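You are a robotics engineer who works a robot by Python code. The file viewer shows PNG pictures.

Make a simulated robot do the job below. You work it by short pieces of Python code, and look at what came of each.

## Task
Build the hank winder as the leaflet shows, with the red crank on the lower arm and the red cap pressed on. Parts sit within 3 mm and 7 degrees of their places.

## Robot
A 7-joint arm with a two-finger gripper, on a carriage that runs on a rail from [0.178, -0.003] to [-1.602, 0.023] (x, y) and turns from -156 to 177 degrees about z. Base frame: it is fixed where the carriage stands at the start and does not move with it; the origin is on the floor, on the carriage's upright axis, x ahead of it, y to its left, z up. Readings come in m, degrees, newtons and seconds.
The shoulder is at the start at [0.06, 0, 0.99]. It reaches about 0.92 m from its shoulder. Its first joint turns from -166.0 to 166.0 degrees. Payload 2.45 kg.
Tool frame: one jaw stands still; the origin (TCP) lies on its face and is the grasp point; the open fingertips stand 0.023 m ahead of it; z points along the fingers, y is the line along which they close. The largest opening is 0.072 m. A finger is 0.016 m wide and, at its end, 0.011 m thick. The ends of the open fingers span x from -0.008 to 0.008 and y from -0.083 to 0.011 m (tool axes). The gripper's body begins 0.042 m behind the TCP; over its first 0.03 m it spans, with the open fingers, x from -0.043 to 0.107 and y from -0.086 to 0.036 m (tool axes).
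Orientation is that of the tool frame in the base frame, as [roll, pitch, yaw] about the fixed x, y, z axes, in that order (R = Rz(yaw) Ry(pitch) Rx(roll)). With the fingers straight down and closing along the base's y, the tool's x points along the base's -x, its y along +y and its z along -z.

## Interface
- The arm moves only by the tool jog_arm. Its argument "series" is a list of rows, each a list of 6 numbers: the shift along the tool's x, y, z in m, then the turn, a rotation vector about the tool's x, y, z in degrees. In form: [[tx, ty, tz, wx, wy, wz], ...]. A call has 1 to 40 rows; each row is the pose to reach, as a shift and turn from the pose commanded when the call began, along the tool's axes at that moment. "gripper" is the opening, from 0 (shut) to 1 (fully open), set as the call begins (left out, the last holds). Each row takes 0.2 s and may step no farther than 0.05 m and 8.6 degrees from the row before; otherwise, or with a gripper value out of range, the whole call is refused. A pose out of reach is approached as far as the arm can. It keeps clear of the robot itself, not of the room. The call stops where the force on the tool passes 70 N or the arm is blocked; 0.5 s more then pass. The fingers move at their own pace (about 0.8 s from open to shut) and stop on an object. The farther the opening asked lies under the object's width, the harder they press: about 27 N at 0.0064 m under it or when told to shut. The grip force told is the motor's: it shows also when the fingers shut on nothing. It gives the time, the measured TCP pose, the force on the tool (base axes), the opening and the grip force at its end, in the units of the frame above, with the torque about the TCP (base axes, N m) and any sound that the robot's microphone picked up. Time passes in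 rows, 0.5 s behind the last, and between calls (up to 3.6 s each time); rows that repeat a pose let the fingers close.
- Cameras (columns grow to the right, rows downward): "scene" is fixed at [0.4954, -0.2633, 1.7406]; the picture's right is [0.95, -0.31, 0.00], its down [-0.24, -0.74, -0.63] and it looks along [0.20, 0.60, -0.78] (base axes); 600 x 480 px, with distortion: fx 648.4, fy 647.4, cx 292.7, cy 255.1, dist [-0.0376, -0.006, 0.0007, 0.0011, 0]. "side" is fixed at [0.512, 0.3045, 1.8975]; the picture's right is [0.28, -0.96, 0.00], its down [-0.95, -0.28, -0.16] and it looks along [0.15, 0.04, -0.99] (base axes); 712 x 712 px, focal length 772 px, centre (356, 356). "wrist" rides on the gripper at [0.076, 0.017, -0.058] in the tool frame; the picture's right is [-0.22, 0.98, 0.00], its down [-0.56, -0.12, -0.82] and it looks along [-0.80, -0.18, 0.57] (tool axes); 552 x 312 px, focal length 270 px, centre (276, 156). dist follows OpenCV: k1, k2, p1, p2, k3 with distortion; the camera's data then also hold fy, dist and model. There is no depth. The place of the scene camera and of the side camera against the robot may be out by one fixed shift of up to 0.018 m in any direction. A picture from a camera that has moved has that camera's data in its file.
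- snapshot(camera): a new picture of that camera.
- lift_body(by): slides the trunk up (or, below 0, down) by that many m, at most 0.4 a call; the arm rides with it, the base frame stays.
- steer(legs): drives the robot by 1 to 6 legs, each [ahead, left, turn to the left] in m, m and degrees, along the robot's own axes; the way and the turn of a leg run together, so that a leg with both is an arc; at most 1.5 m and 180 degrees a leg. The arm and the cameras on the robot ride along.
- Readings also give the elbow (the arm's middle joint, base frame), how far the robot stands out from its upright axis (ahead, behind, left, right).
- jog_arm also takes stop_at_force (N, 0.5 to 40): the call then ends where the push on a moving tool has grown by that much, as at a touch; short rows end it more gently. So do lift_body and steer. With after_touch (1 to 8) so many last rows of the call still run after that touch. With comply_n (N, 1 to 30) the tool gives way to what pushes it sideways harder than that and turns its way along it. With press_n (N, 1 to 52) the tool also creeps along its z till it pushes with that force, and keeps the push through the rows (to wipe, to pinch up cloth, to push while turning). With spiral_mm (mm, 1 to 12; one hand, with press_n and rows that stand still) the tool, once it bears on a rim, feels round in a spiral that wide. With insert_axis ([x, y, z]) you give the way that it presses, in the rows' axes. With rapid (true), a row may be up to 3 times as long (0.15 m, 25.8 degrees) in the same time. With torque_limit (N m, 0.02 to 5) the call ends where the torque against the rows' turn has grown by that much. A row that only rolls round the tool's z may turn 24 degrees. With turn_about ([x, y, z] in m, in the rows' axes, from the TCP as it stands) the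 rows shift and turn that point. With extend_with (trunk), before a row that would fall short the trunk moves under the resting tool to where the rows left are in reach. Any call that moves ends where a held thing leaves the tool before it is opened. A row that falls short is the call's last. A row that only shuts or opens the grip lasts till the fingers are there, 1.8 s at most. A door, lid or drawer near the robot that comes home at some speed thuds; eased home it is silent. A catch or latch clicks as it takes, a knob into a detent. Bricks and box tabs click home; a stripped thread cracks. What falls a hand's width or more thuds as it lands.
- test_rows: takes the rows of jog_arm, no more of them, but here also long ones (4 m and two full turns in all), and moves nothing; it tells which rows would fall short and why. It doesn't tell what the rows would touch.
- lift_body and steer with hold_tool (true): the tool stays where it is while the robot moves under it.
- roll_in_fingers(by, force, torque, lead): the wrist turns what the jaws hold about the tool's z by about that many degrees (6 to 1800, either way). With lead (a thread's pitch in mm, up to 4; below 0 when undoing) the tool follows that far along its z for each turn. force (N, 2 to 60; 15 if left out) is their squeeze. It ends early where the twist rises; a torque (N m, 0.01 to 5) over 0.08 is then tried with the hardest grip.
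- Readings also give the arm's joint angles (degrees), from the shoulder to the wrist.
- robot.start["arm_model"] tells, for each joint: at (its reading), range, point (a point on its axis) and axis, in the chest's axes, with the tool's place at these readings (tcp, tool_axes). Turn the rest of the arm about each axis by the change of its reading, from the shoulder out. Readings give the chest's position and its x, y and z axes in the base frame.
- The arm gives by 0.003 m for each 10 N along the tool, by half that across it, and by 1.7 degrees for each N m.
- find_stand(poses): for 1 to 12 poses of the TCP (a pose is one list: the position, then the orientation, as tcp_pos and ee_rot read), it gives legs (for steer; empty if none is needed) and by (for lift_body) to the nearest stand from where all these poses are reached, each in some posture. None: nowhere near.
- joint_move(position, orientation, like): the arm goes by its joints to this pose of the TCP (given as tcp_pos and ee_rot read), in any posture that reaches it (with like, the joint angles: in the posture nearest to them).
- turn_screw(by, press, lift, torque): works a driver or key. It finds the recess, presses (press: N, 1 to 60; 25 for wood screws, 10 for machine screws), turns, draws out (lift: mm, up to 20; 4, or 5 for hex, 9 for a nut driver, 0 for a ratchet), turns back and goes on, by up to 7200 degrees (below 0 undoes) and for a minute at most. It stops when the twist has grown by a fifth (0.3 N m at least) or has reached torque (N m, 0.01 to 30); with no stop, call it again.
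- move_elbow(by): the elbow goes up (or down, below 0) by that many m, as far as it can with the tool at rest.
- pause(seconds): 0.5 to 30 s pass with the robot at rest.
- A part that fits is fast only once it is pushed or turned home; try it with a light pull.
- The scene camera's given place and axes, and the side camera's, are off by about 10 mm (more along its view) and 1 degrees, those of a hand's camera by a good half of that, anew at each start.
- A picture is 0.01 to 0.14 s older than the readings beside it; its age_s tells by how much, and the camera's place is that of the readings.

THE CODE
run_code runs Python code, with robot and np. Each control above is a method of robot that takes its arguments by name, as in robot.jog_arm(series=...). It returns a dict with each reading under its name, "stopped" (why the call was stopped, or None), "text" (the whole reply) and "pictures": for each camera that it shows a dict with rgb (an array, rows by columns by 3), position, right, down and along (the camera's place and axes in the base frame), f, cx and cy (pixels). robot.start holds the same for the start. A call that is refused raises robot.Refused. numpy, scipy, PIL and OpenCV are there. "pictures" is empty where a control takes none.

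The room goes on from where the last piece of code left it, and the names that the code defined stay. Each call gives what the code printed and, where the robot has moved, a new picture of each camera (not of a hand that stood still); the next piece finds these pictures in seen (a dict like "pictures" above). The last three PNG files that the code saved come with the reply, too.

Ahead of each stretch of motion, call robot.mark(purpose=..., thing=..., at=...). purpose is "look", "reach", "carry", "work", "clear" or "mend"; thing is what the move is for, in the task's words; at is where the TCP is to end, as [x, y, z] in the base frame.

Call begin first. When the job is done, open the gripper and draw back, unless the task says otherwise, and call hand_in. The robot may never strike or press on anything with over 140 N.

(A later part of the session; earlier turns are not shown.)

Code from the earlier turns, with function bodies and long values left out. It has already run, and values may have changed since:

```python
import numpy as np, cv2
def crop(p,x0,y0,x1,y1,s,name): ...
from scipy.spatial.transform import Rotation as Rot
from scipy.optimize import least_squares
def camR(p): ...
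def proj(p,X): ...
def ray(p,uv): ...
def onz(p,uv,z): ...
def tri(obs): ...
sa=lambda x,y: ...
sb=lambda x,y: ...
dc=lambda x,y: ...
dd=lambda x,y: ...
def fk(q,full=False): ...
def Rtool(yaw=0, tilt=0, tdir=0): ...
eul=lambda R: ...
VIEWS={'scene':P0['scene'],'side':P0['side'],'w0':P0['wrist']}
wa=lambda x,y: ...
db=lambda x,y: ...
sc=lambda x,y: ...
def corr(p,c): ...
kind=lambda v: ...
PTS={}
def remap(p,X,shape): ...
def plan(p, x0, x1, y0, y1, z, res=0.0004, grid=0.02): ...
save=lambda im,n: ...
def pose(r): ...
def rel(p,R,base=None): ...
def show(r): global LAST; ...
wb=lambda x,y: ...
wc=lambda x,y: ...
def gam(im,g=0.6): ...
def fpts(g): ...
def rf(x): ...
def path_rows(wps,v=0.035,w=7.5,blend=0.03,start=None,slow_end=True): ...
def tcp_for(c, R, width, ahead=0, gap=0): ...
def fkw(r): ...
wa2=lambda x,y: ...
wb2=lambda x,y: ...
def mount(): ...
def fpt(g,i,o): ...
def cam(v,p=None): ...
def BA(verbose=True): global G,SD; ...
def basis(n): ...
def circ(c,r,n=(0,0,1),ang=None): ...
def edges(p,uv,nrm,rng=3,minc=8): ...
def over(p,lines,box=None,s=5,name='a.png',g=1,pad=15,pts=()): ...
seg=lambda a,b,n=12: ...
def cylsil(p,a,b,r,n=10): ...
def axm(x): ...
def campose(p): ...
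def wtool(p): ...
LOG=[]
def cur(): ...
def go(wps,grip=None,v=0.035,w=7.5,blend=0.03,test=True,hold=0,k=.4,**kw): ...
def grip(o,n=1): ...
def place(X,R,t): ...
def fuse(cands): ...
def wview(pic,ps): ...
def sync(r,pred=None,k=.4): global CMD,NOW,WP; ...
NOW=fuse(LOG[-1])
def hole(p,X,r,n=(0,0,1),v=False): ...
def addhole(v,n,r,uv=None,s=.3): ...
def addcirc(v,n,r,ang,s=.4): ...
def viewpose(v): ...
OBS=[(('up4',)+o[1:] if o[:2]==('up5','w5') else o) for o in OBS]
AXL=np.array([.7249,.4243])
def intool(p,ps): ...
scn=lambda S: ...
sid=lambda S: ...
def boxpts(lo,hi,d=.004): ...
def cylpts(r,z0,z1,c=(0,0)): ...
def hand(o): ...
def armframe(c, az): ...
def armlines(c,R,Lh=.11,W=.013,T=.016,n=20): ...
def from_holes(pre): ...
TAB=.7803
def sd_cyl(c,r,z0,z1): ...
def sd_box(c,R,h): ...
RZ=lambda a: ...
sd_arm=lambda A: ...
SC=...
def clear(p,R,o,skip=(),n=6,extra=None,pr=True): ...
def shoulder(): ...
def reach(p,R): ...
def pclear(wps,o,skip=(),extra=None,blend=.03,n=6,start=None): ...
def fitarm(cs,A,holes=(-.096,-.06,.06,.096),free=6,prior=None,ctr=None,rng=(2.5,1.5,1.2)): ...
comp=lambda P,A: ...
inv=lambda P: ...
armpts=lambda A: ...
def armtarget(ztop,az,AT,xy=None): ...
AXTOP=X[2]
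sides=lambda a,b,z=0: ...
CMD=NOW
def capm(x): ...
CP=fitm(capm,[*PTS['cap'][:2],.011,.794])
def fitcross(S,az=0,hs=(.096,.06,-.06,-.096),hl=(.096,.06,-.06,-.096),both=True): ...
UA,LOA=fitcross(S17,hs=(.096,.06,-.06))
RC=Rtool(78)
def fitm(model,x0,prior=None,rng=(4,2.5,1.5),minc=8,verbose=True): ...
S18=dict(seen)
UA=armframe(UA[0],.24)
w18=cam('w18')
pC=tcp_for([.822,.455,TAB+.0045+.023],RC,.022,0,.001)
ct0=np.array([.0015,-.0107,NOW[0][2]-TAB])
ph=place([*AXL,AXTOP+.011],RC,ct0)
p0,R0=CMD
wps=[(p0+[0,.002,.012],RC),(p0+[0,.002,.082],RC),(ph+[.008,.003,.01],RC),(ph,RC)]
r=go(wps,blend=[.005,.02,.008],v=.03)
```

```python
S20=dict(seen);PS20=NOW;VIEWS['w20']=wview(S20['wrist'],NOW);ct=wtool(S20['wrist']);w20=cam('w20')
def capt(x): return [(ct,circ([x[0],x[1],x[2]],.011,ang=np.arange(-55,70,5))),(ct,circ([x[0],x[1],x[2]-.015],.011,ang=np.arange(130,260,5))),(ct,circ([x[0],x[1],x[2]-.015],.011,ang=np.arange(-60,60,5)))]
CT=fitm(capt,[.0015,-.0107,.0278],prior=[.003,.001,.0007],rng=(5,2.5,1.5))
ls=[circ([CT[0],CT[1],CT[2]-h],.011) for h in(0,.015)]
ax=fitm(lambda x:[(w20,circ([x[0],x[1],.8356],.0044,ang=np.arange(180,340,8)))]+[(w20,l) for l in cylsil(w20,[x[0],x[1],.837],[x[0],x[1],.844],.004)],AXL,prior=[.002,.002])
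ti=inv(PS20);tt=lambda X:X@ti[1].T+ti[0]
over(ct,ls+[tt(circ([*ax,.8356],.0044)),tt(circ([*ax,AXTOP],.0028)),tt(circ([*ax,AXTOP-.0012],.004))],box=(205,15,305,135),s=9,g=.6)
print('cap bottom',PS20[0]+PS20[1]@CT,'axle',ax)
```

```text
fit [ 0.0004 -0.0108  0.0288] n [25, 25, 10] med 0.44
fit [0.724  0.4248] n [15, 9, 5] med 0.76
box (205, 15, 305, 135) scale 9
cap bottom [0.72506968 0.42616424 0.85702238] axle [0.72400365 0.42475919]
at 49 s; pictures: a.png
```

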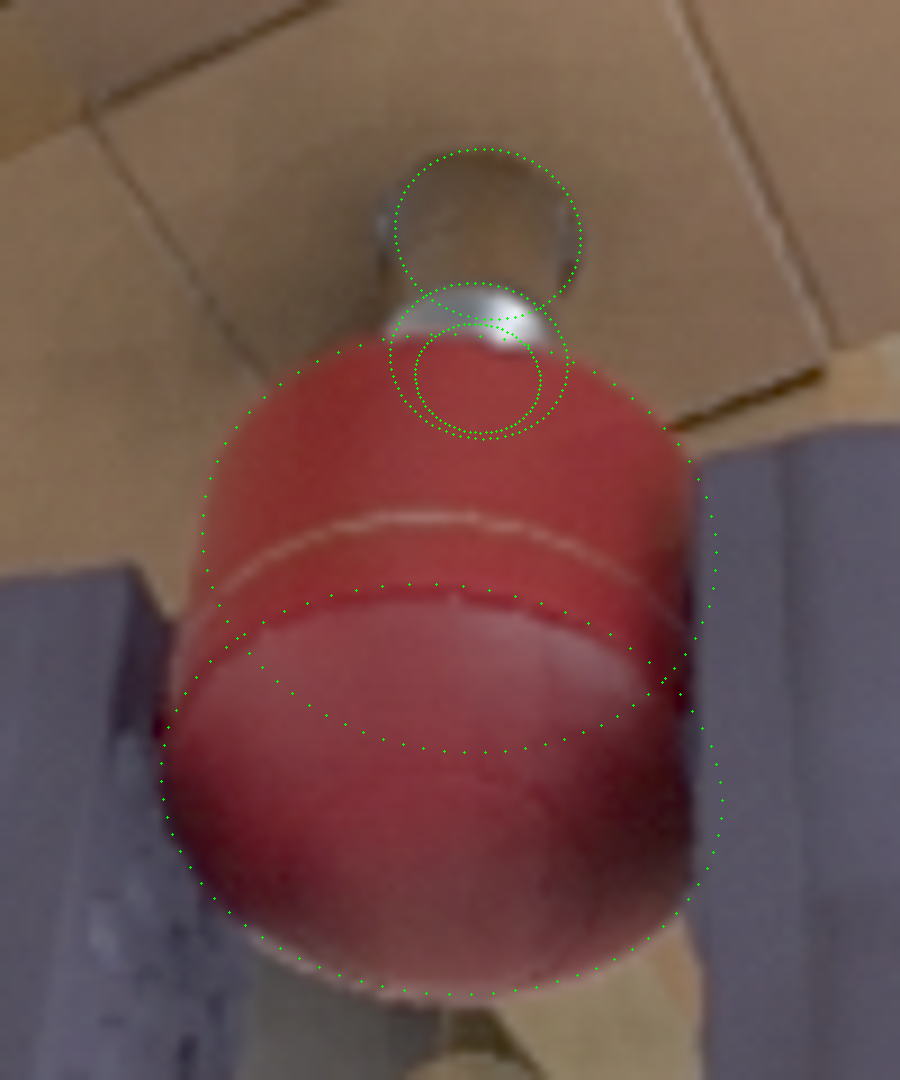

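```python
CMD=NOW;p0,R0=CMD;CT=np.array([.0009,-.0108,.0281])
d=np.array([-.0005,-.0010,0])
r=go([(p0+d+[0,0,-.005],RC),(p0+d+[0,0,-.024],RC)],v=.004,blend=.001,stop_at_force=8)
print('cap bottom',NOW[0]+NOW[1]@CT)
```

```text
{'t': 50.4, 'stopped': None, 'tcp_pos': [0.7138, 0.4264, 0.8627], 'ee_rot': [179.8, -0.1, -101.9], 'force': [1.0, 2.8, 4.6], 'ft_torque': [0.06, -0.07, 0.03], 'opening': 0.0209, 'grip_force': 27.0, 'joint angles': [-13.2, 54.0, -18.0, 73.6, 0.2, 64.7, -68.5]}
  > joints allow a turn about the tool's z of: [320.0, -130.0]
  now [0.714  0.4271 0.8631] err mm [-0.  -1.1  1.7] deg [-0.05  0.16  0.1 ] spread [1.3 1.9 1.4]
cap bottom [0.72434885 0.4239894  0.83500038]
at 50 s; pictures: scene, wrist, side
```

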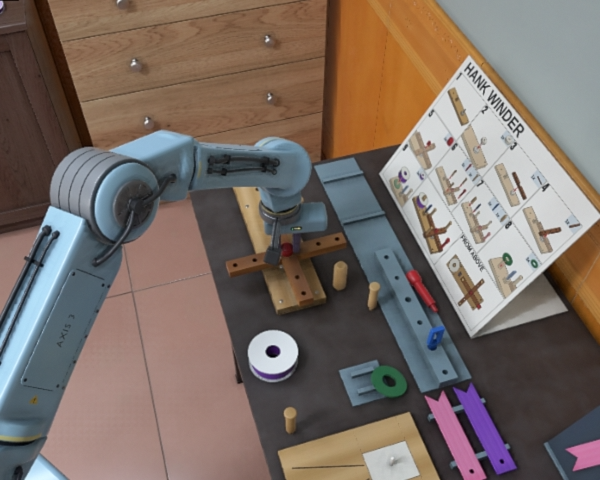

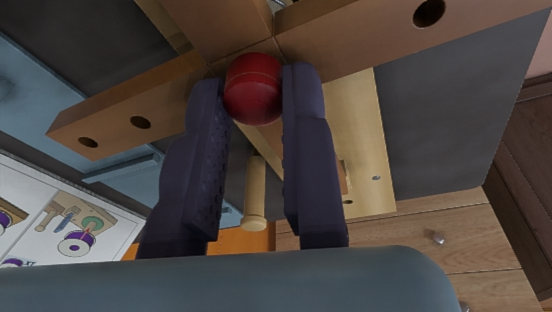

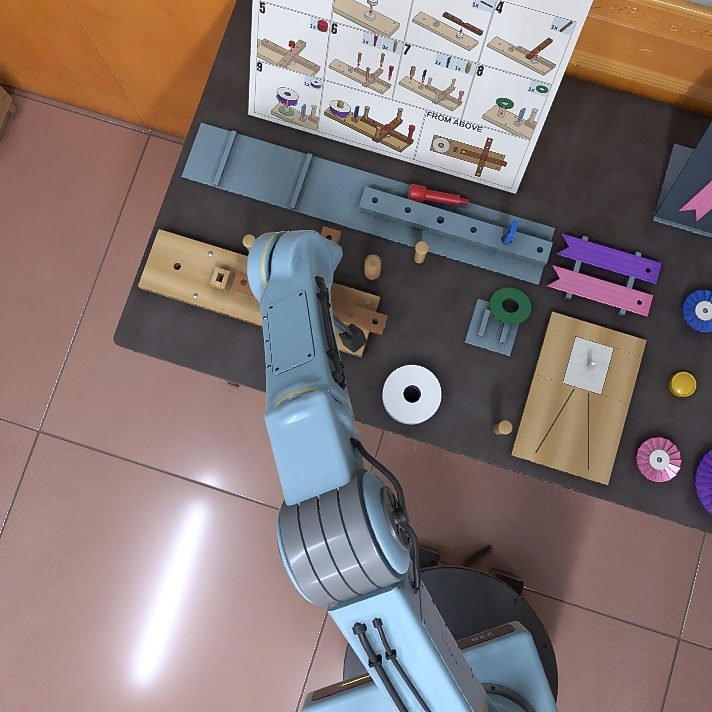

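```python
S21=dict(seen)
robot.mark(purpose='work',thing='red cap',at=list(NOW[0]-[0,0,.001]))
r=show(robot.jog_arm(series=[[0]*6]*4,press_n=22));sync(r)
print('cap bottom',NOW[0]+NOW[1]@CT)
ct=wtool(WP);i1=over(wtool(S21['wrist']),ls,box=(205,15,305,135),s=7,g=.6,name=None);i2=over(ct,ls,box=(205,15,305,135),s=7,g=.6,name=None);save(np.hstack([i1,i2]),'a.png')
```

```text
{'t': 51.4, 'stopped': None, 'tcp_pos': [0.7142, 0.4276, 0.8631], 'ee_rot': [-179.7, 0.2, -101.7], 'force': [-1.6, 0.5, 20.9], 'ft_torque': [-0.04, -0.16, 0.01], 'opening': 0.0211, 'grip_force': 26.7, 'joint angles': [-13.3, 54.1, -17.9, 73.8, 0.3, 64.0, -68.2]}
  > mean force: [-1.43, 1.22, 16.98]
  > joints allow a turn about the tool's z of: [320.0, -130.0]
  > heard: snap
cap bottom [0.72457644 0.42454997 0.83551167]
box (205, 15, 305, 135) scale 7
box (205, 15, 305, 135) scale 7
at 51 s; pictures: scene, wrist, side, a.png
```

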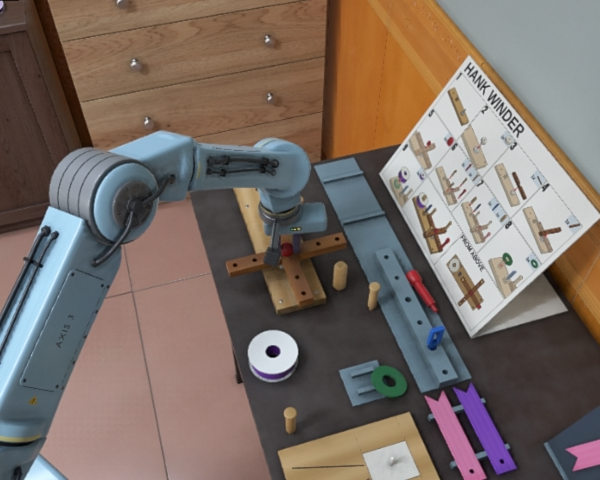

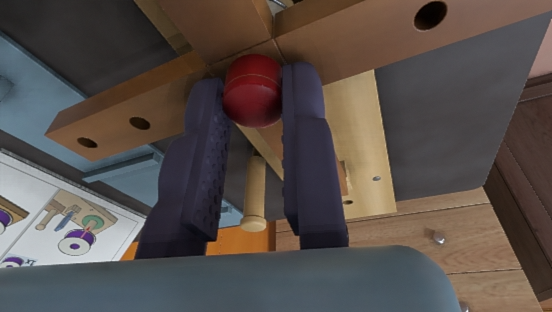

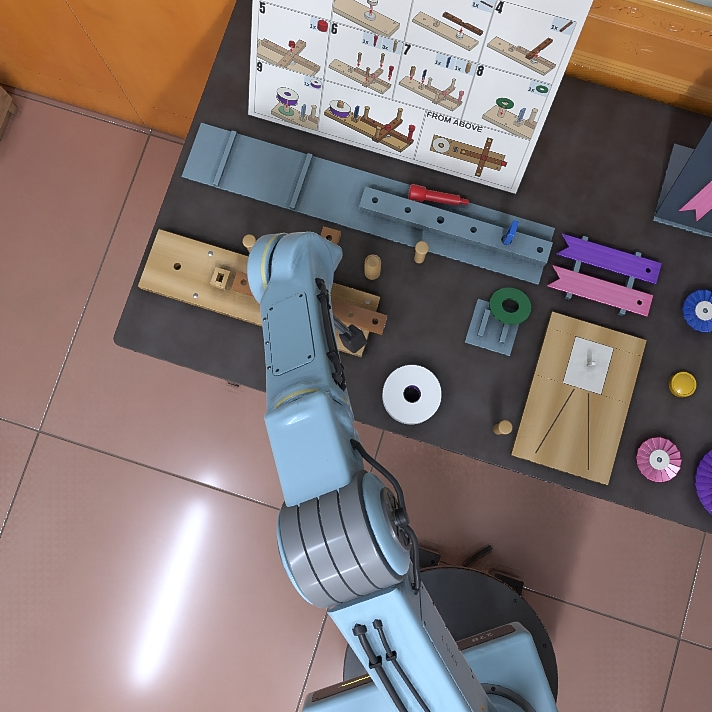

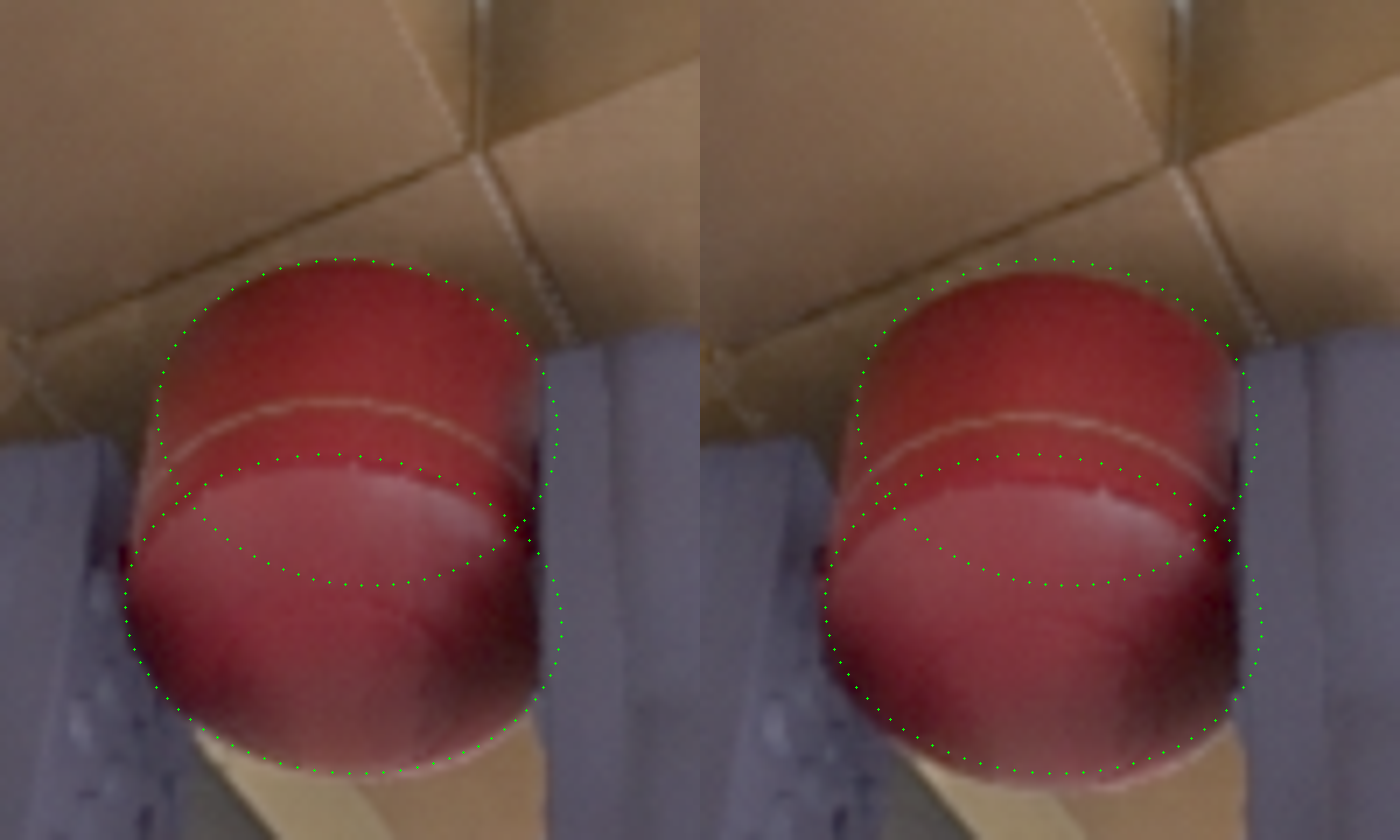

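```python
S22=dict(seen);PS22=NOW;VIEWS['w22']=wview(S22['wrist'],NOW)
def pegm(cs):
    def m(x):
        out=[]
        for c in cs:
            a=np.degrees(np.arctan2(*(c['position']-np.r_[x[:2],0])[[1,0]]))
            out+=[(c,l) for l in cylsil(c,[x[0],x[1],.80],[x[0],x[1],.835],x[2])]+[(c,circ([x[0],x[1],x[4]],x[3]-.0004,ang=a+180+np.arange(-70,71,10)))]
        return out
    return m
PA=fitm(pegm([cam('w18'),cam('w20'),cam('w8'),cam('w5')]),[*PTS['pegA'][:2],.008,.01,.849])
def peglines(c,tip,u=np.array([0,0,1.])):
    return [circ(tip+u*h,r,u,np.arange(0,360,12)) for h,r in((0,.0025),(.002,.004),(.014,.004),(.014,.008),(.065,.01),(.069,.01))]+cylsil(c,tip+u*.014,tip+u*.065,.008)
w8=cam('w8');w18=cam('w18');w12=cam('w7');tipA=np.array([PA[0],PA[1],TAB])
i1=over(w8,peglines(w8,tipA),box=(435,60,510,210),s=7,name=None,g=.7);i2=over(w18,peglines(w18,tipA),box=(345,60,420,210),s=7,name=None,g=.7);i3=over(w12,peglines(w12,tipA),box=(420,0,495,150),s=7,name=None,g=.7);save(np.hstack([i1,i2,i3]),'a.png')
```

```text
fit [0.7813 0.5285 0.0075 0.0123 0.8487] n [9, 9, 5, 10, 10, 10, 10, 10, 13, 10, 10, 12] med 0.57
box (435, 60, 510, 210) scale 7
box (345, 60, 420, 210) scale 7
box (420, 0, 495, 150) scale 7
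at 51 s; pictures: a.png
```

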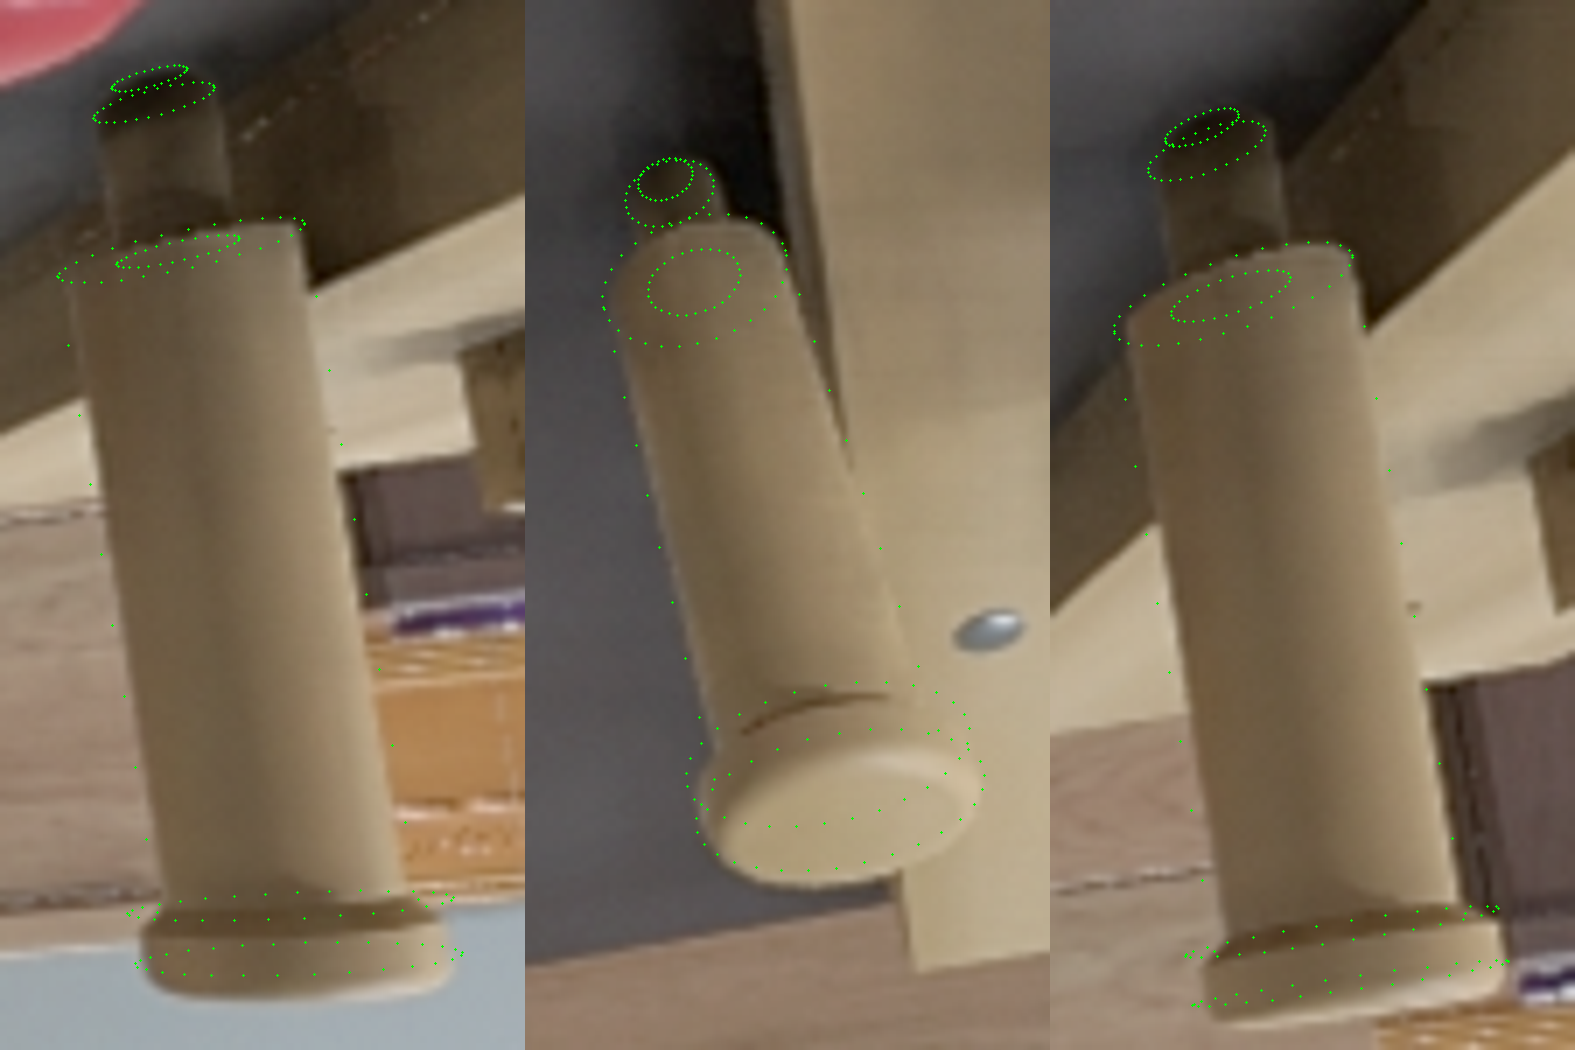

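```python
def peglines(c,tip,u=np.array([0,0,1.])):
    return [circ(tip+u*h,r,u,np.arange(0,360,12)) for h,r in((0,.0027),(.0015,.004),(.014,.0075),(.0665,.0095),(.069,.0095))]+cylsil(c,tip+u*.014,tip+u*.065,.0075)
SC.pop('cap');SC['capon']=sd_cyl(AXL,.011,.835,.854);SC['pegA']=sd_cyl(PA[:2],.0095,TAB,.8505)
HH=.0678
RA=Rtool(78,7,78);pA=tcp_for([PA[0],PA[1],TAB+HH],RA,.019,-.017,.0007)
robot.mark(purpose='clear',thing='red cap',at=list(NOW[0]+[0,0,.03]))
r=show(robot.jog_arm(series=[[0,0,-.003,0,0,0],[0,0,-.006,0,0,0]]));sync(r)
grip(.028)
p0,R0=CMD;g=RA[:,1]*.003
wps=[(p0+R0[:,1]*.003+[0,0,.004],R0),(p0+R0[:,1]*.003+[0,0,.04],R0),(pA+g+[0,0,.075],RA),(pA+g+[0,0,.056],RA)]
pclear(wps,.028,blend=[.002,.02,.012],n=8);pclear([(pA+g,RA),(pA,RA)],.028,start=wps[-1],blend=.002)
robot.mark(purpose='reach',thing='peg',at=list(pA))
r=go(wps,blend=[.002,.02,.012],v=.03)
```

```text
{'t': 52.0, 'stopped': None, 'tcp_pos': [0.7144, 0.4276, 0.8631], 'ee_rot': [-179.9, 0.0, -101.8], 'force': [-0.2, 1.0, 8.5], 'ft_torque': [0.04, -0.14, 0.04], 'opening': 0.021, 'grip_force': 26.9, 'joint angles': [-13.2, 54.0, -17.9, 73.8, 0.2, 64.2, -68.3]}
  > joints allow a turn about the tool's z of: [320.0, -130.0]
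{'t': 53.5, 'stopped': None, 'tcp_pos': [0.7134, 0.4286, 0.8631], 'ee_rot': [-179.9, 0.1, -101.8], 'force': [-1.0, -0.2, -0.3], 'ft_torque': [0.01, 0.01, 0.0], 'opening': 0.028, 'grip_force': 0.1, 'joint angles': [-13.2, 53.9, -17.8, 73.8, 0.2, 64.2, -68.3]}
  > mean force: [-0.43, 0.6, 0.23]
  > joints allow a turn about the tool's z of: [320.0, -130.0]
  now [0.714  0.4278 0.8632] err mm [-0.1  1.   0.3] deg [0.08 0.01 0.05] spread [1.  0.9 1.1]
  path: reach 0.7273 [(2.6, 'fix', 'capon'), (3.0, 'mov', 'capon'), (7.8, 'fix', 'up'), (7.8, 'mov', 'up'), (8.0, 'fix', 'lo'), (8.0, 'mov', 'lo'), (9.6, 'fix', 'axle'), (10.5, 'mov', 'axle')]
  path: reach 0.7260 [(0.7, 'fix', 'pegA'), (5.3, 'mov', 'pegA'), (9.3, 'fix', 'board'), (14.6, 'fix', 'lo'), (20.1, 'fix', 'sock'), (21.4, 'cam', 'capon')]
{'t': 55.4, 'stopped': None, 'tcp_pos': [0.7687, 0.5337, 0.8804], 'ee_rot': [179.6, 6.9, -102.2], 'force': [-0.1, 0.6, -0.1], 'ft_torque': [0.01, 0.04, -0.01], 'opening': 0.028, 'grip_force': 0.1, 'joint angles': [-9.8, 72.3, -16.0, 28.6, -6.0, 89.6, -68.0]}
  > joints allow a turn about the tool's z of: [250.0, -110.0]
  now [0.7687 0.5331 0.8807] err mm [-0.1 -0.4 -6.7] deg [ 0.03  0.41 -0.13] spread [0.8 1.1 0.9]
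at 55 s; pictures: scene, wrist, side
```

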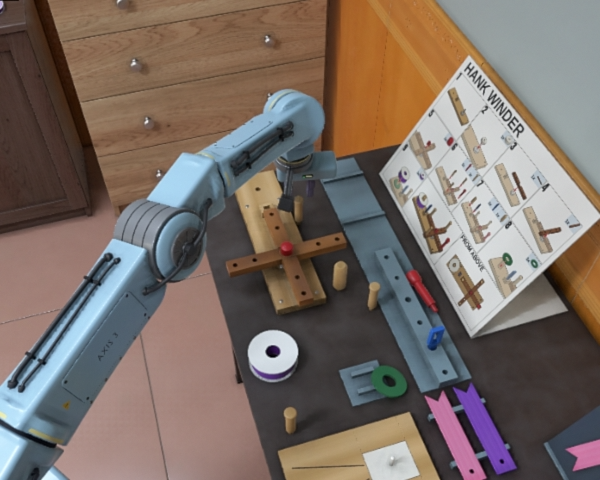

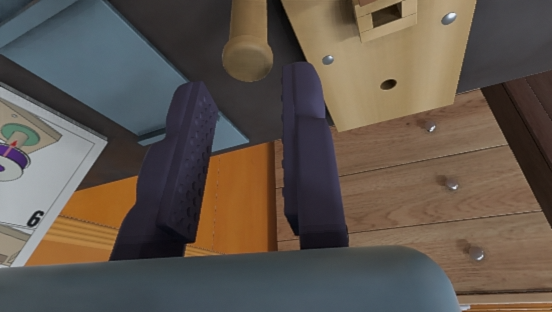

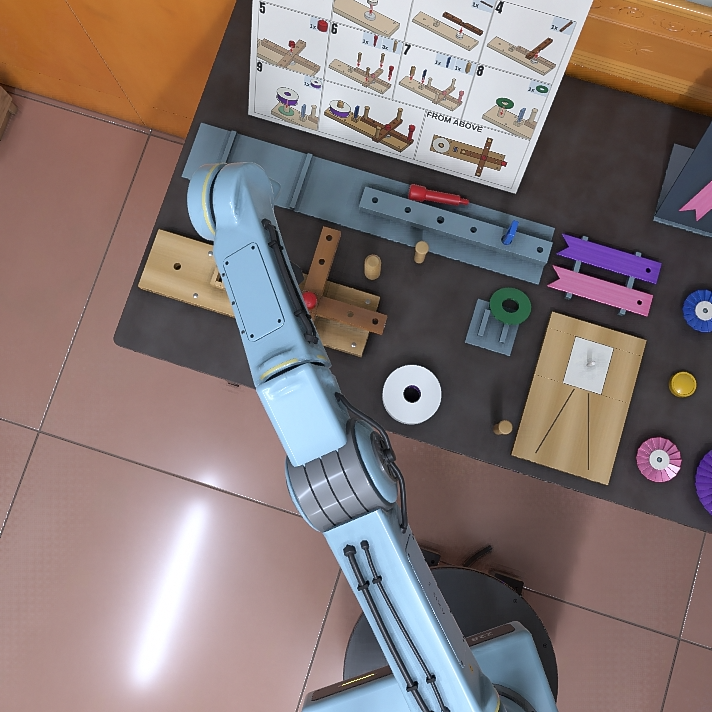

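```python
print([a[0].round(4) for a in LOG[-1]])
NOW=fuse(LOG[-1][1:]);CMD=NOW
def sync(r,pred=None,k=.4):
    global NOW,CMD,WP
    WP=robot.snapshot(camera='wrist')['pictures']['wrist']
    pc=campose(WP);pt=pose(r);pf=fkw(r);pf=(pf[0]+[0,0,.0005],pf[1]);c=[pc,pt,pf]
    NOW=fuse(c+([pred] if pred else []));LOG.append((pred,pc,pt,pf));p,R=fuse(c)
    if pred is None: CMD=(p.copy(),R.copy())
    else:
        dr=Rot.from_matrix(R@pred[1].T).as_rotvec();e=p-pred[0]
        print('  now',NOW[0].round(4),'err mm',(e*1e3).round(1),'deg',np.degrees(dr).round(2),'spread',(np.ptp([a[0] for a in c],axis=0)*1e3).round(1))
        CMD=(pred[0]+np.where(np.abs(e)>.0025,1,k)*e,Rot.from_rotvec(k*dr).as_matrix()@pred[1])
S23=dict(seen);VIEWS['w23']=wview(S23['wrist'],NOW)
addhole('w23','bhole',.005,(389,84));addhole('w23','s2',.0036,(328,60));addhole('w23','s1',.0036,(449,19))
w23=cam('w23')
def headfit(c,xy,z=TAB+.069):
    a=np.degrees(np.arctan2(*(c['position']-np.r_[xy[:2],0])[[1,0]]))
    return fitm(lambda x:[(c,circ([x[0],x[1],z],.0094,ang=a+180+np.arange(-100,101,8)))]+[(c,l) for l in cylsil(c,[x[0],x[1],z-.04],[x[0],x[1],z-.018],.0075)],xy[:2],prior=[.003,.003])
x=headfit(w23,PA);over(w23,peglines(w23,np.r_[x,TAB]),box=(200,0,420,110),s=6,g=.7)
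```

```text
[array([0.7688, 0.5333, 0.8872]), array([0.7682, 0.5326, 0.8803]), array([0.7687, 0.5337, 0.8804]), array([0.769 , 0.5328, 0.8812])]
w23 bhole [388.4  84.7] [ 1.4 -1.1] r 5.2
w23 s2 [327.9  60.4] [ 1.4 -0.8] r 3.6
w23 s1 [448.8  19.2] [ 2.2 -1.6] r 3.5
fit [0.7804 0.5284] n [25, 8, 9] med 0.55
box (200, 0, 420, 110) scale 6
at 55 s; pictures: a.png
```

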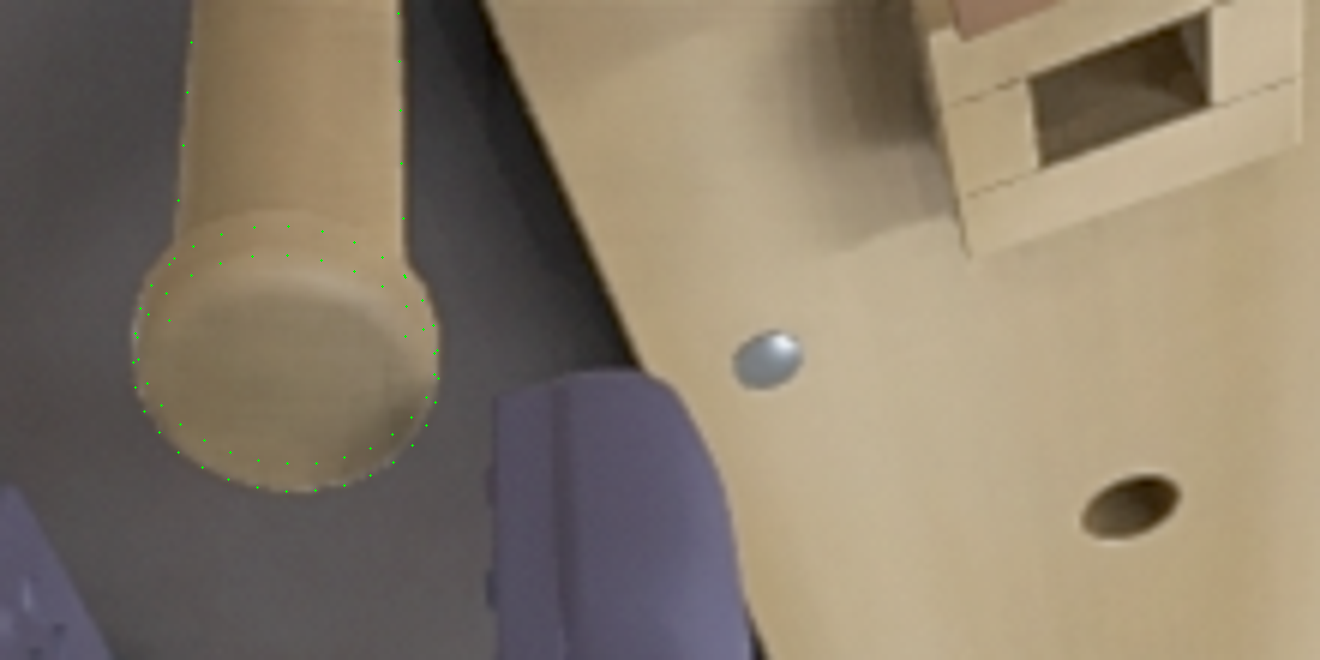

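```python
pA=tcp_for([x[0],x[1],TAB+HH],RA,.019,-.017,.0008)
r=go([(pA+RA[:,1]*.003+[0,0,.035],RA),(pA+RA[:,1]*.003+[0,0,.003],RA),(pA,RA)],v=.014,blend=.002)
def pegin(pic,tip,u,prior=(.003,.003,.0005,.004,.004),show_=True,name='a.png'):
    ct=wtool(pic);a,b,_=basis(u)
    def fr(x): uu=u+a*x[3]*10+b*x[4]*10;uu/=np.linalg.norm(uu);h=tip+u*HH+a*x[0]+b*x[1]+u*x[2];return h-uu*HH,uu
    def m(x):
        t,uu=fr(x);d=ct['position']-t;aa,bb,_=basis(uu);an=np.degrees(np.arctan2(d@bb,d@aa))
        sil=cylsil(ct,t+uu*.017,t+uu*.06,.0075,16);sil.sort(key=lambda s:s[0,1])
        return [(ct,sil[0]),(ct,sil[1][:5]),(ct,circ(t+uu*.014,.0075,uu,an+np.r_[-80:-35:6])),(ct,circ(t+uu*.014,.0075,uu,an+np.r_[38:83:6])),(ct,circ(t+uu*.0695,.0088,uu,an+180+np.r_[-60:61:8]))]
    x=fitm(m,np.zeros(5),prior=prior,rng=(5,3,1.5),minc=5);t,uu=fr(x)
    if show_: over(ct,peglines(ct,t,uu),box=(190,0,330,260),s=4.5,g=.6,name=name)
    return t,uu
ti=inv(NOW);tA,uA=pegin(WP,ti[0]+ti[1]@np.r_[x,TAB],ti[1][:,2]);print('head in tool',tA+uA*HH,'axis',NOW[1]@uA)
```

```text
{'t': 56.8, 'stopped': None, 'tcp_pos': [0.7694, 0.5321, 0.8331], 'ee_rot': [-179.9, 6.9, -102.1], 'force': [0.7, -0.6, 0.0], 'ft_torque': [-0.02, 0.01, 0.0], 'opening': 0.028, 'grip_force': 0.0, 'joint angles': [-9.8, 74.5, -14.8, 31.9, -4.0, 82.1, -65.9]}
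  > joints allow a turn about the tool's z of: [250.0, -110.0]
  now [0.7701 0.532  0.8337] err mm [-1.1 -0.6  2.8] deg [-0.09 -0.05 -0.16] spread [2.  0.6 1.4]
fit [-0.001   0.      0.001  -0.003   0.0014] n [15, 5, 8, 8, 16] med 0.31
box (190, 0, 330, 260) scale 4.5
head in tool [-0.00142033 -0.01085418 -0.01533307] axis [0.02050697 0.02673382 0.99943222]
at 57 s; pictures: scene, wrist, side, a.png
```

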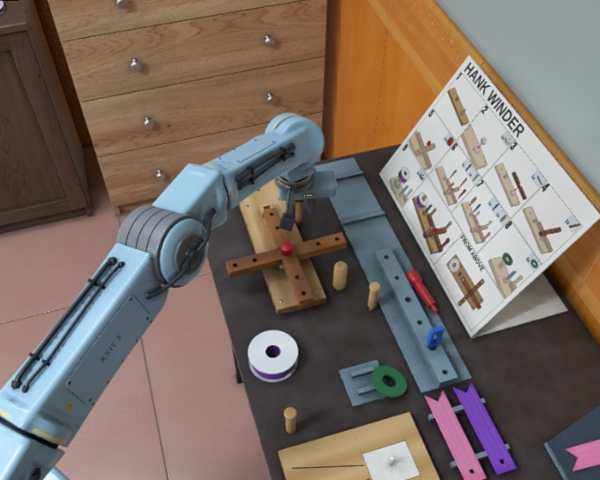

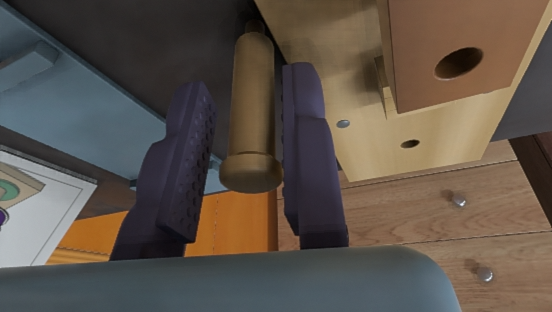

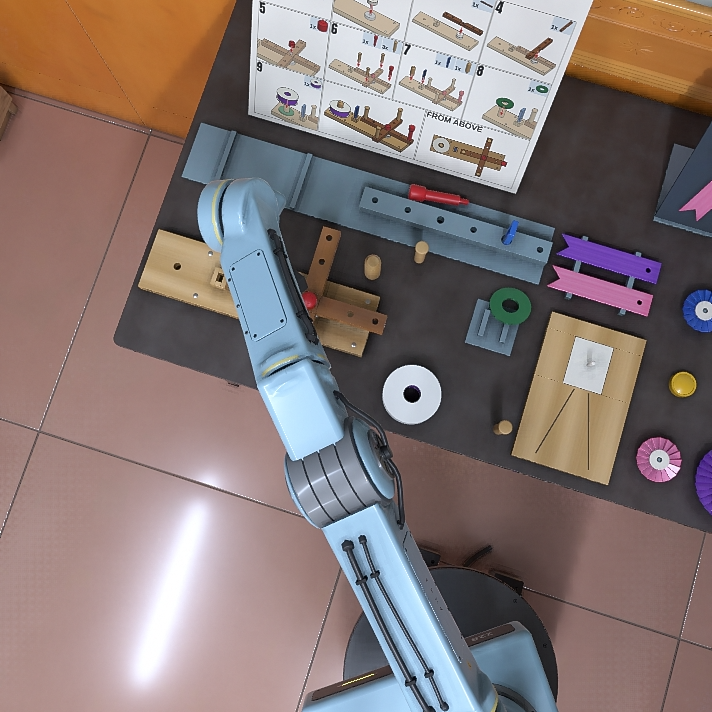

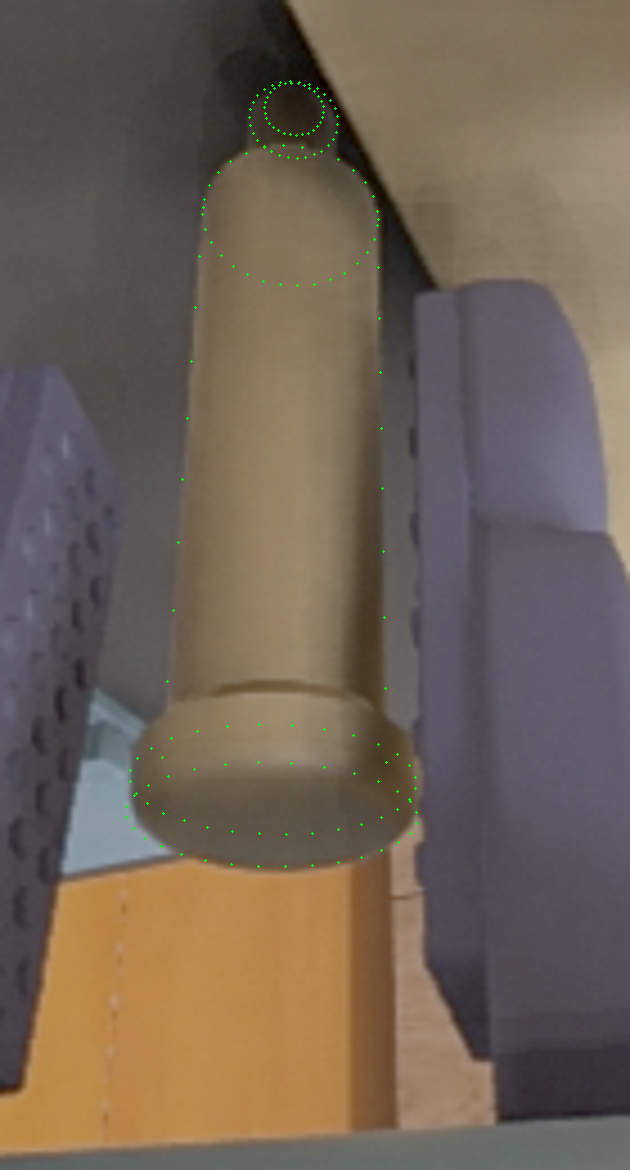

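```python
S24=dict(seen);PS24=NOW;VIEWS['w24']=wview(S24['wrist'],NOW)
tA0,uA0=pegin(S24['wrist'],ti[0]+ti[1]@np.r_[x,TAB],ti[1][:,2],prior=(.003,.003,.001,.0001,.0001),show_=False);print(tA0,uA0)
w24=cam('w24');q,xx=hole(w24,onz(w24,(459,63),.8356),.0045,v=True);HF=onz(w24,q,.8356);print('far hole',HF,LOA[0]+LOA[1]@[.096,0,0])
grip(.008)
tA,uA=pegin(WP,tA0+[0,.001,0],uA0,prior=(.001,.003,.0005,.0002,.004),show_=False);print(tA,uA)
HF=(HF+LOA[0]+LOA[1]@[.096,0,0])/2
ph=place(np.r_[HF[:2],.8356+.009],RA,tA);p0,R0=CMD
wps=[(p0+[0,0,.072],RA),(ph+[.004,.001,.01],RA),(ph,RA)]
pegpts=lambda t,u:np.vstack([circ(t+u*h,r,u,np.arange(0,360,30)) for h,r in[(0,.003),(.005,.004),(.01,.004)]+[(h,.0075) for h in np.arange(.014,.066,.006)]+[(.069,.0095)]])
SC.pop('pegA');pclear(wps,.019,blend=[.02,.005],extra=pegpts(tA,uA),skip=['table'])
robot.mark(purpose='carry',thing='peg',at=list(place(np.r_[HF[:2],.8216],RA,tA)))
r=go(wps,blend=[.02,.005],v=.03)
```

```text
fit [ 0.0008 -0.0008  0.0015 -0.      0.    ] n [16, 5, 8, 8, 16] med 0.27
[ 0.00852126 -0.00997883  0.05126354] [-0.12083969 -0.00091267 -0.99267162]
fit [0.0001 0.0003 0.0046] n [30] med 0.45
far hole [0.72365456 0.52166531 0.8356    ] [0.72571    0.52121027 0.8350299 ]
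{'t': 57.5, 'stopped': None, 'tcp_pos': [0.7693, 0.5322, 0.8333], 'ee_rot': [-179.9, 6.9, -102.1], 'force': [-0.6, 0.1, 0.5], 'ft_torque': [-0.02, -0.03, 0.0], 'opening': 0.0172, 'grip_force': 25.2, 'joint angles': [-9.8, 74.5, -14.8, 31.9, -4.0, 82.1, -65.9]}
  > mean force: [0.29, 0.35, 0.0]
  > joints allow a turn about the tool's z of: [250.0, -110.0]
  now [0.7699 0.532  0.8341] err mm [-0.8 -0.3  0.1] deg [-0.05 -0.04 -0.09] spread [2.  0.7 1.3]
fit [ 0.0001 -0.0008 -0.0002 -0.     -0.0023] n [15, 5, 5, 8, 16] med 0.26
[ 0.00863358 -0.00972752  0.05140831] [-0.12099765  0.02242931 -0.99239936]
  path: reach 0.7269 [(2.0, 'held', 'board'), (9.5, 'held', 'lo'), (16.2, 'fix', 'lo'), (16.4, 'fix', 'board'), (21.9, 'fix', 'sock'), (23.3, 'mov', 'board')]
{'t': 59.2, 'stopped': None, 'tcp_pos': [0.717, 0.5238, 0.8943], 'ee_rot': [-179.9, 6.9, -102.1], 'force': [0.2, -0.1, -0.4], 'ft_torque': [0.01, 0.01, -0.03], 'opening': 0.0172, 'grip_force': 25.6, 'joint angles': [-15.4, 59.5, -16.3, 54.9, -0.2, 73.3, -64.2]}
  > joints allow a turn about the tool's z of: [270.0, -130.0]
  now [0.7173 0.5246 0.8954] err mm [ 2.  -1.7 -1.5] deg [-0.12 -0.1  -0.14] spread [1.1 1.5 1.3]
at 59 s; pictures: scene, wrist, side
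```

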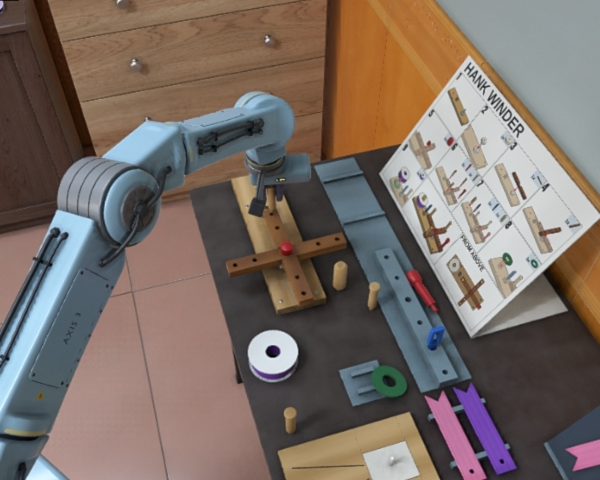

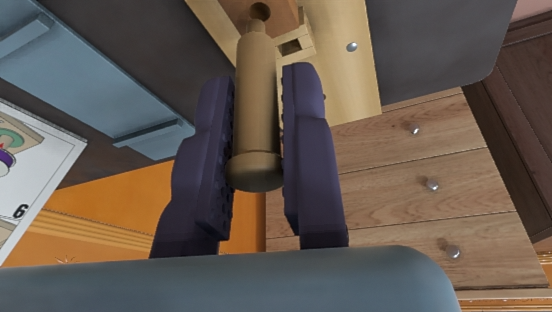

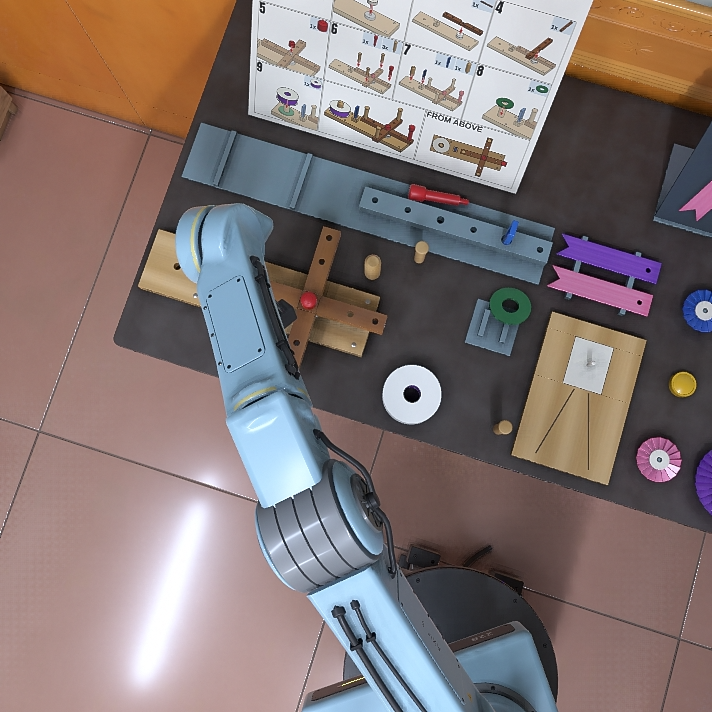

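```python
S25=dict(seen);VIEWS['w25']=wview(S25['wrist'],NOW);w25=cam('w25')
ARMZ=.8356
def pinhole(pic,ps,t,u,H,z=ARMZ,rh=.0045,name='a.png',pin=.004):
    ct=wtool(pic);ti=inv(ps);n=ti[1][:,2];a,b,_=basis(u)
    # pin: sides, tip arc and shoulder arcs
    def fr(x): return t+a*x[0]+b*x[1]
    def m(x):
        tt=fr(x);d=ct['position']-tt;an=np.degrees(np.arctan2(d@b,d@a))
        return [(ct,circ(tt+u*.0015,pin,u,an+np.r_[-85:86:10])),(ct,circ(tt+u*.014,.0075,u,an+np.r_[-85:-35:6])),(ct,circ(tt+u*.014,.0075,u,an+np.r_[38:88:6]))]
    t2=fr(fitm(m,[0,0],prior=[.002,.002],rng=(3,2,1.2),minc=5))
    Ht=ti[0]+ti[1]@np.r_[H[:2],z];ha,hb,_=basis(n);d=ct['position']-Ht;an=np.degrees(np.arctan2(d@hb,d@ha))
    x=fitm(lambda x:[(ct,circ(Ht+ha*x[0]+hb*x[1],rh,n,an+np.r_[-115:116:10]))],[0,0],prior=[.003,.003],rng=(5,2.5,1.2),minc=6);Ht=Ht+ha*x[0]+hb*x[1]
    q=proj(ct,Ht)[0];over(ct,peglines(ct,t2,u)+[circ(Ht,rh,n,np.arange(0,360,10))],box=(int(q[0])-40,0,int(q[0])+40,70),s=12,g=.7,name=name)
    tw=ps[0]+ps[1]@t2;hw=ps[0]+ps[1]@Ht;print('tip',tw.round(4),'hole',hw.round(4),'tip moved in hand',((t2-t)*1e3).round(1));return t2,hw-tw
tA2,d=pinhole(S25['wrist'],NOW,tA,uA,HF);print(d)
```

```text
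fit [-0.0001 -0.    ] n [15, 5, 9] med 0.3
fit [0.0007 0.0003] n [24] med 0.29
box (219, 0, 299, 70) scale 12
tip [0.7264 0.5204 0.8433] hole [0.7248 0.5207 0.8356] tip moved in hand [-0.1  0.   0. ]
[-0.00159953  0.00034856 -0.00774954]
at 59 s; pictures: a.png
```

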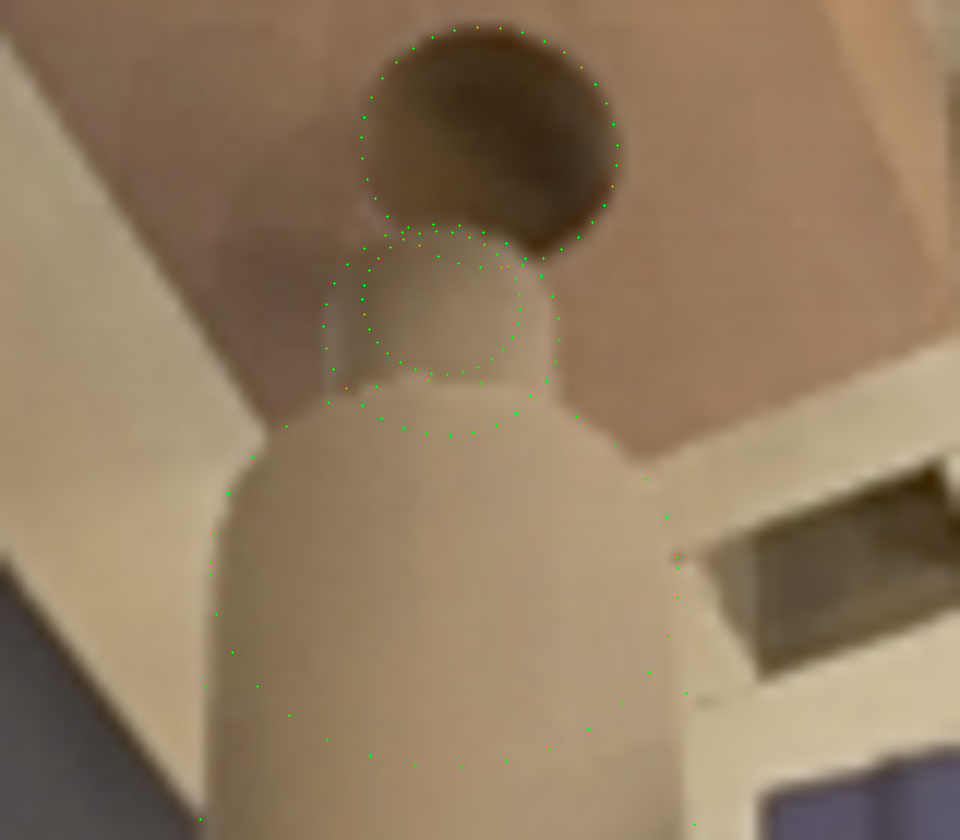

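```python
tA=tA2;CMD=NOW;p0,R0=CMD
r=go([(p0+[d[0]*.8,d[1]*.8,d[2]+.002],R0)],v=.005,k=1)
_,d=pinhole(WP,NOW,tA,uA,[.7248,.5207]);print(d)
if np.hypot(*d[:2])<.002:
    CMD=NOW;p0,R0=CMD
    r=go([(p0+[d[0]*.7,d[1]*.7,-.0012],R0),(p0+[d[0]*.7,d[1]*.7,d[2]-.0145],R0)],v=.004,blend=.0005,stop_at_force=4)
    print('tip',NOW[0]+NOW[1]@tA)
```

```text
{'t': 59.9, 'stopped': None, 'tcp_pos': [0.7153, 0.5253, 0.8903], 'ee_rot': [-179.9, 6.9, -102.1], 'force': [0.5, 0.7, 0.5], 'ft_torque': [0.0, 0.0, 0.01], 'opening': 0.0172, 'grip_force': 25.5, 'joint angles': [-15.6, 59.6, -16.1, 55.6, 0.2, 72.3, -63.8]}
  > joints allow a turn about the tool's z of: [270.0, -130.0]
  now [0.7155 0.5251 0.8902] err mm [-0.7  0.2  0.7] deg [-0.01  0.04 -0.05] spread [0.2 0.4 0.3]
fit [0.     0.0001] n [18, 7, 8] med 0.27
fit [ 0.     -0.0002] n [21] med 0.43
box (215, 0, 295, 70) scale 12
tip [0.7246 0.5208 0.8382] hole [0.7246 0.5207 0.8356] tip moved in hand [ 0.  -0.1 -0. ]
[-0.00007001 -0.00006856 -0.0025586 ]
{'t': 61.5, 'stopped': None, 'tcp_pos': [0.7151, 0.526, 0.8735], 'ee_rot': [-179.9, 6.9, -102.1], 'force': [-0.5, 0.5, 0.6], 'ft_torque': [-0.01, 0.02, 0.0], 'opening': 0.0172, 'grip_force': 25.2, 'joint angles': [-15.6, 60.6, -15.7, 56.5, 1.1, 69.9, -63.2]}
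  > joints allow a turn about the tool's z of: [270.0, -130.0]
  now [0.7149 0.5254 0.8734] err mm [-0.8  0.6  0.3] deg [ 0.01 -0.03 -0.06] spread [1.1 0.8 0.1]
tip [0.72394033 0.52118007 0.82135138]
at 62 s; pictures: scene, wrist, side, a.png
```

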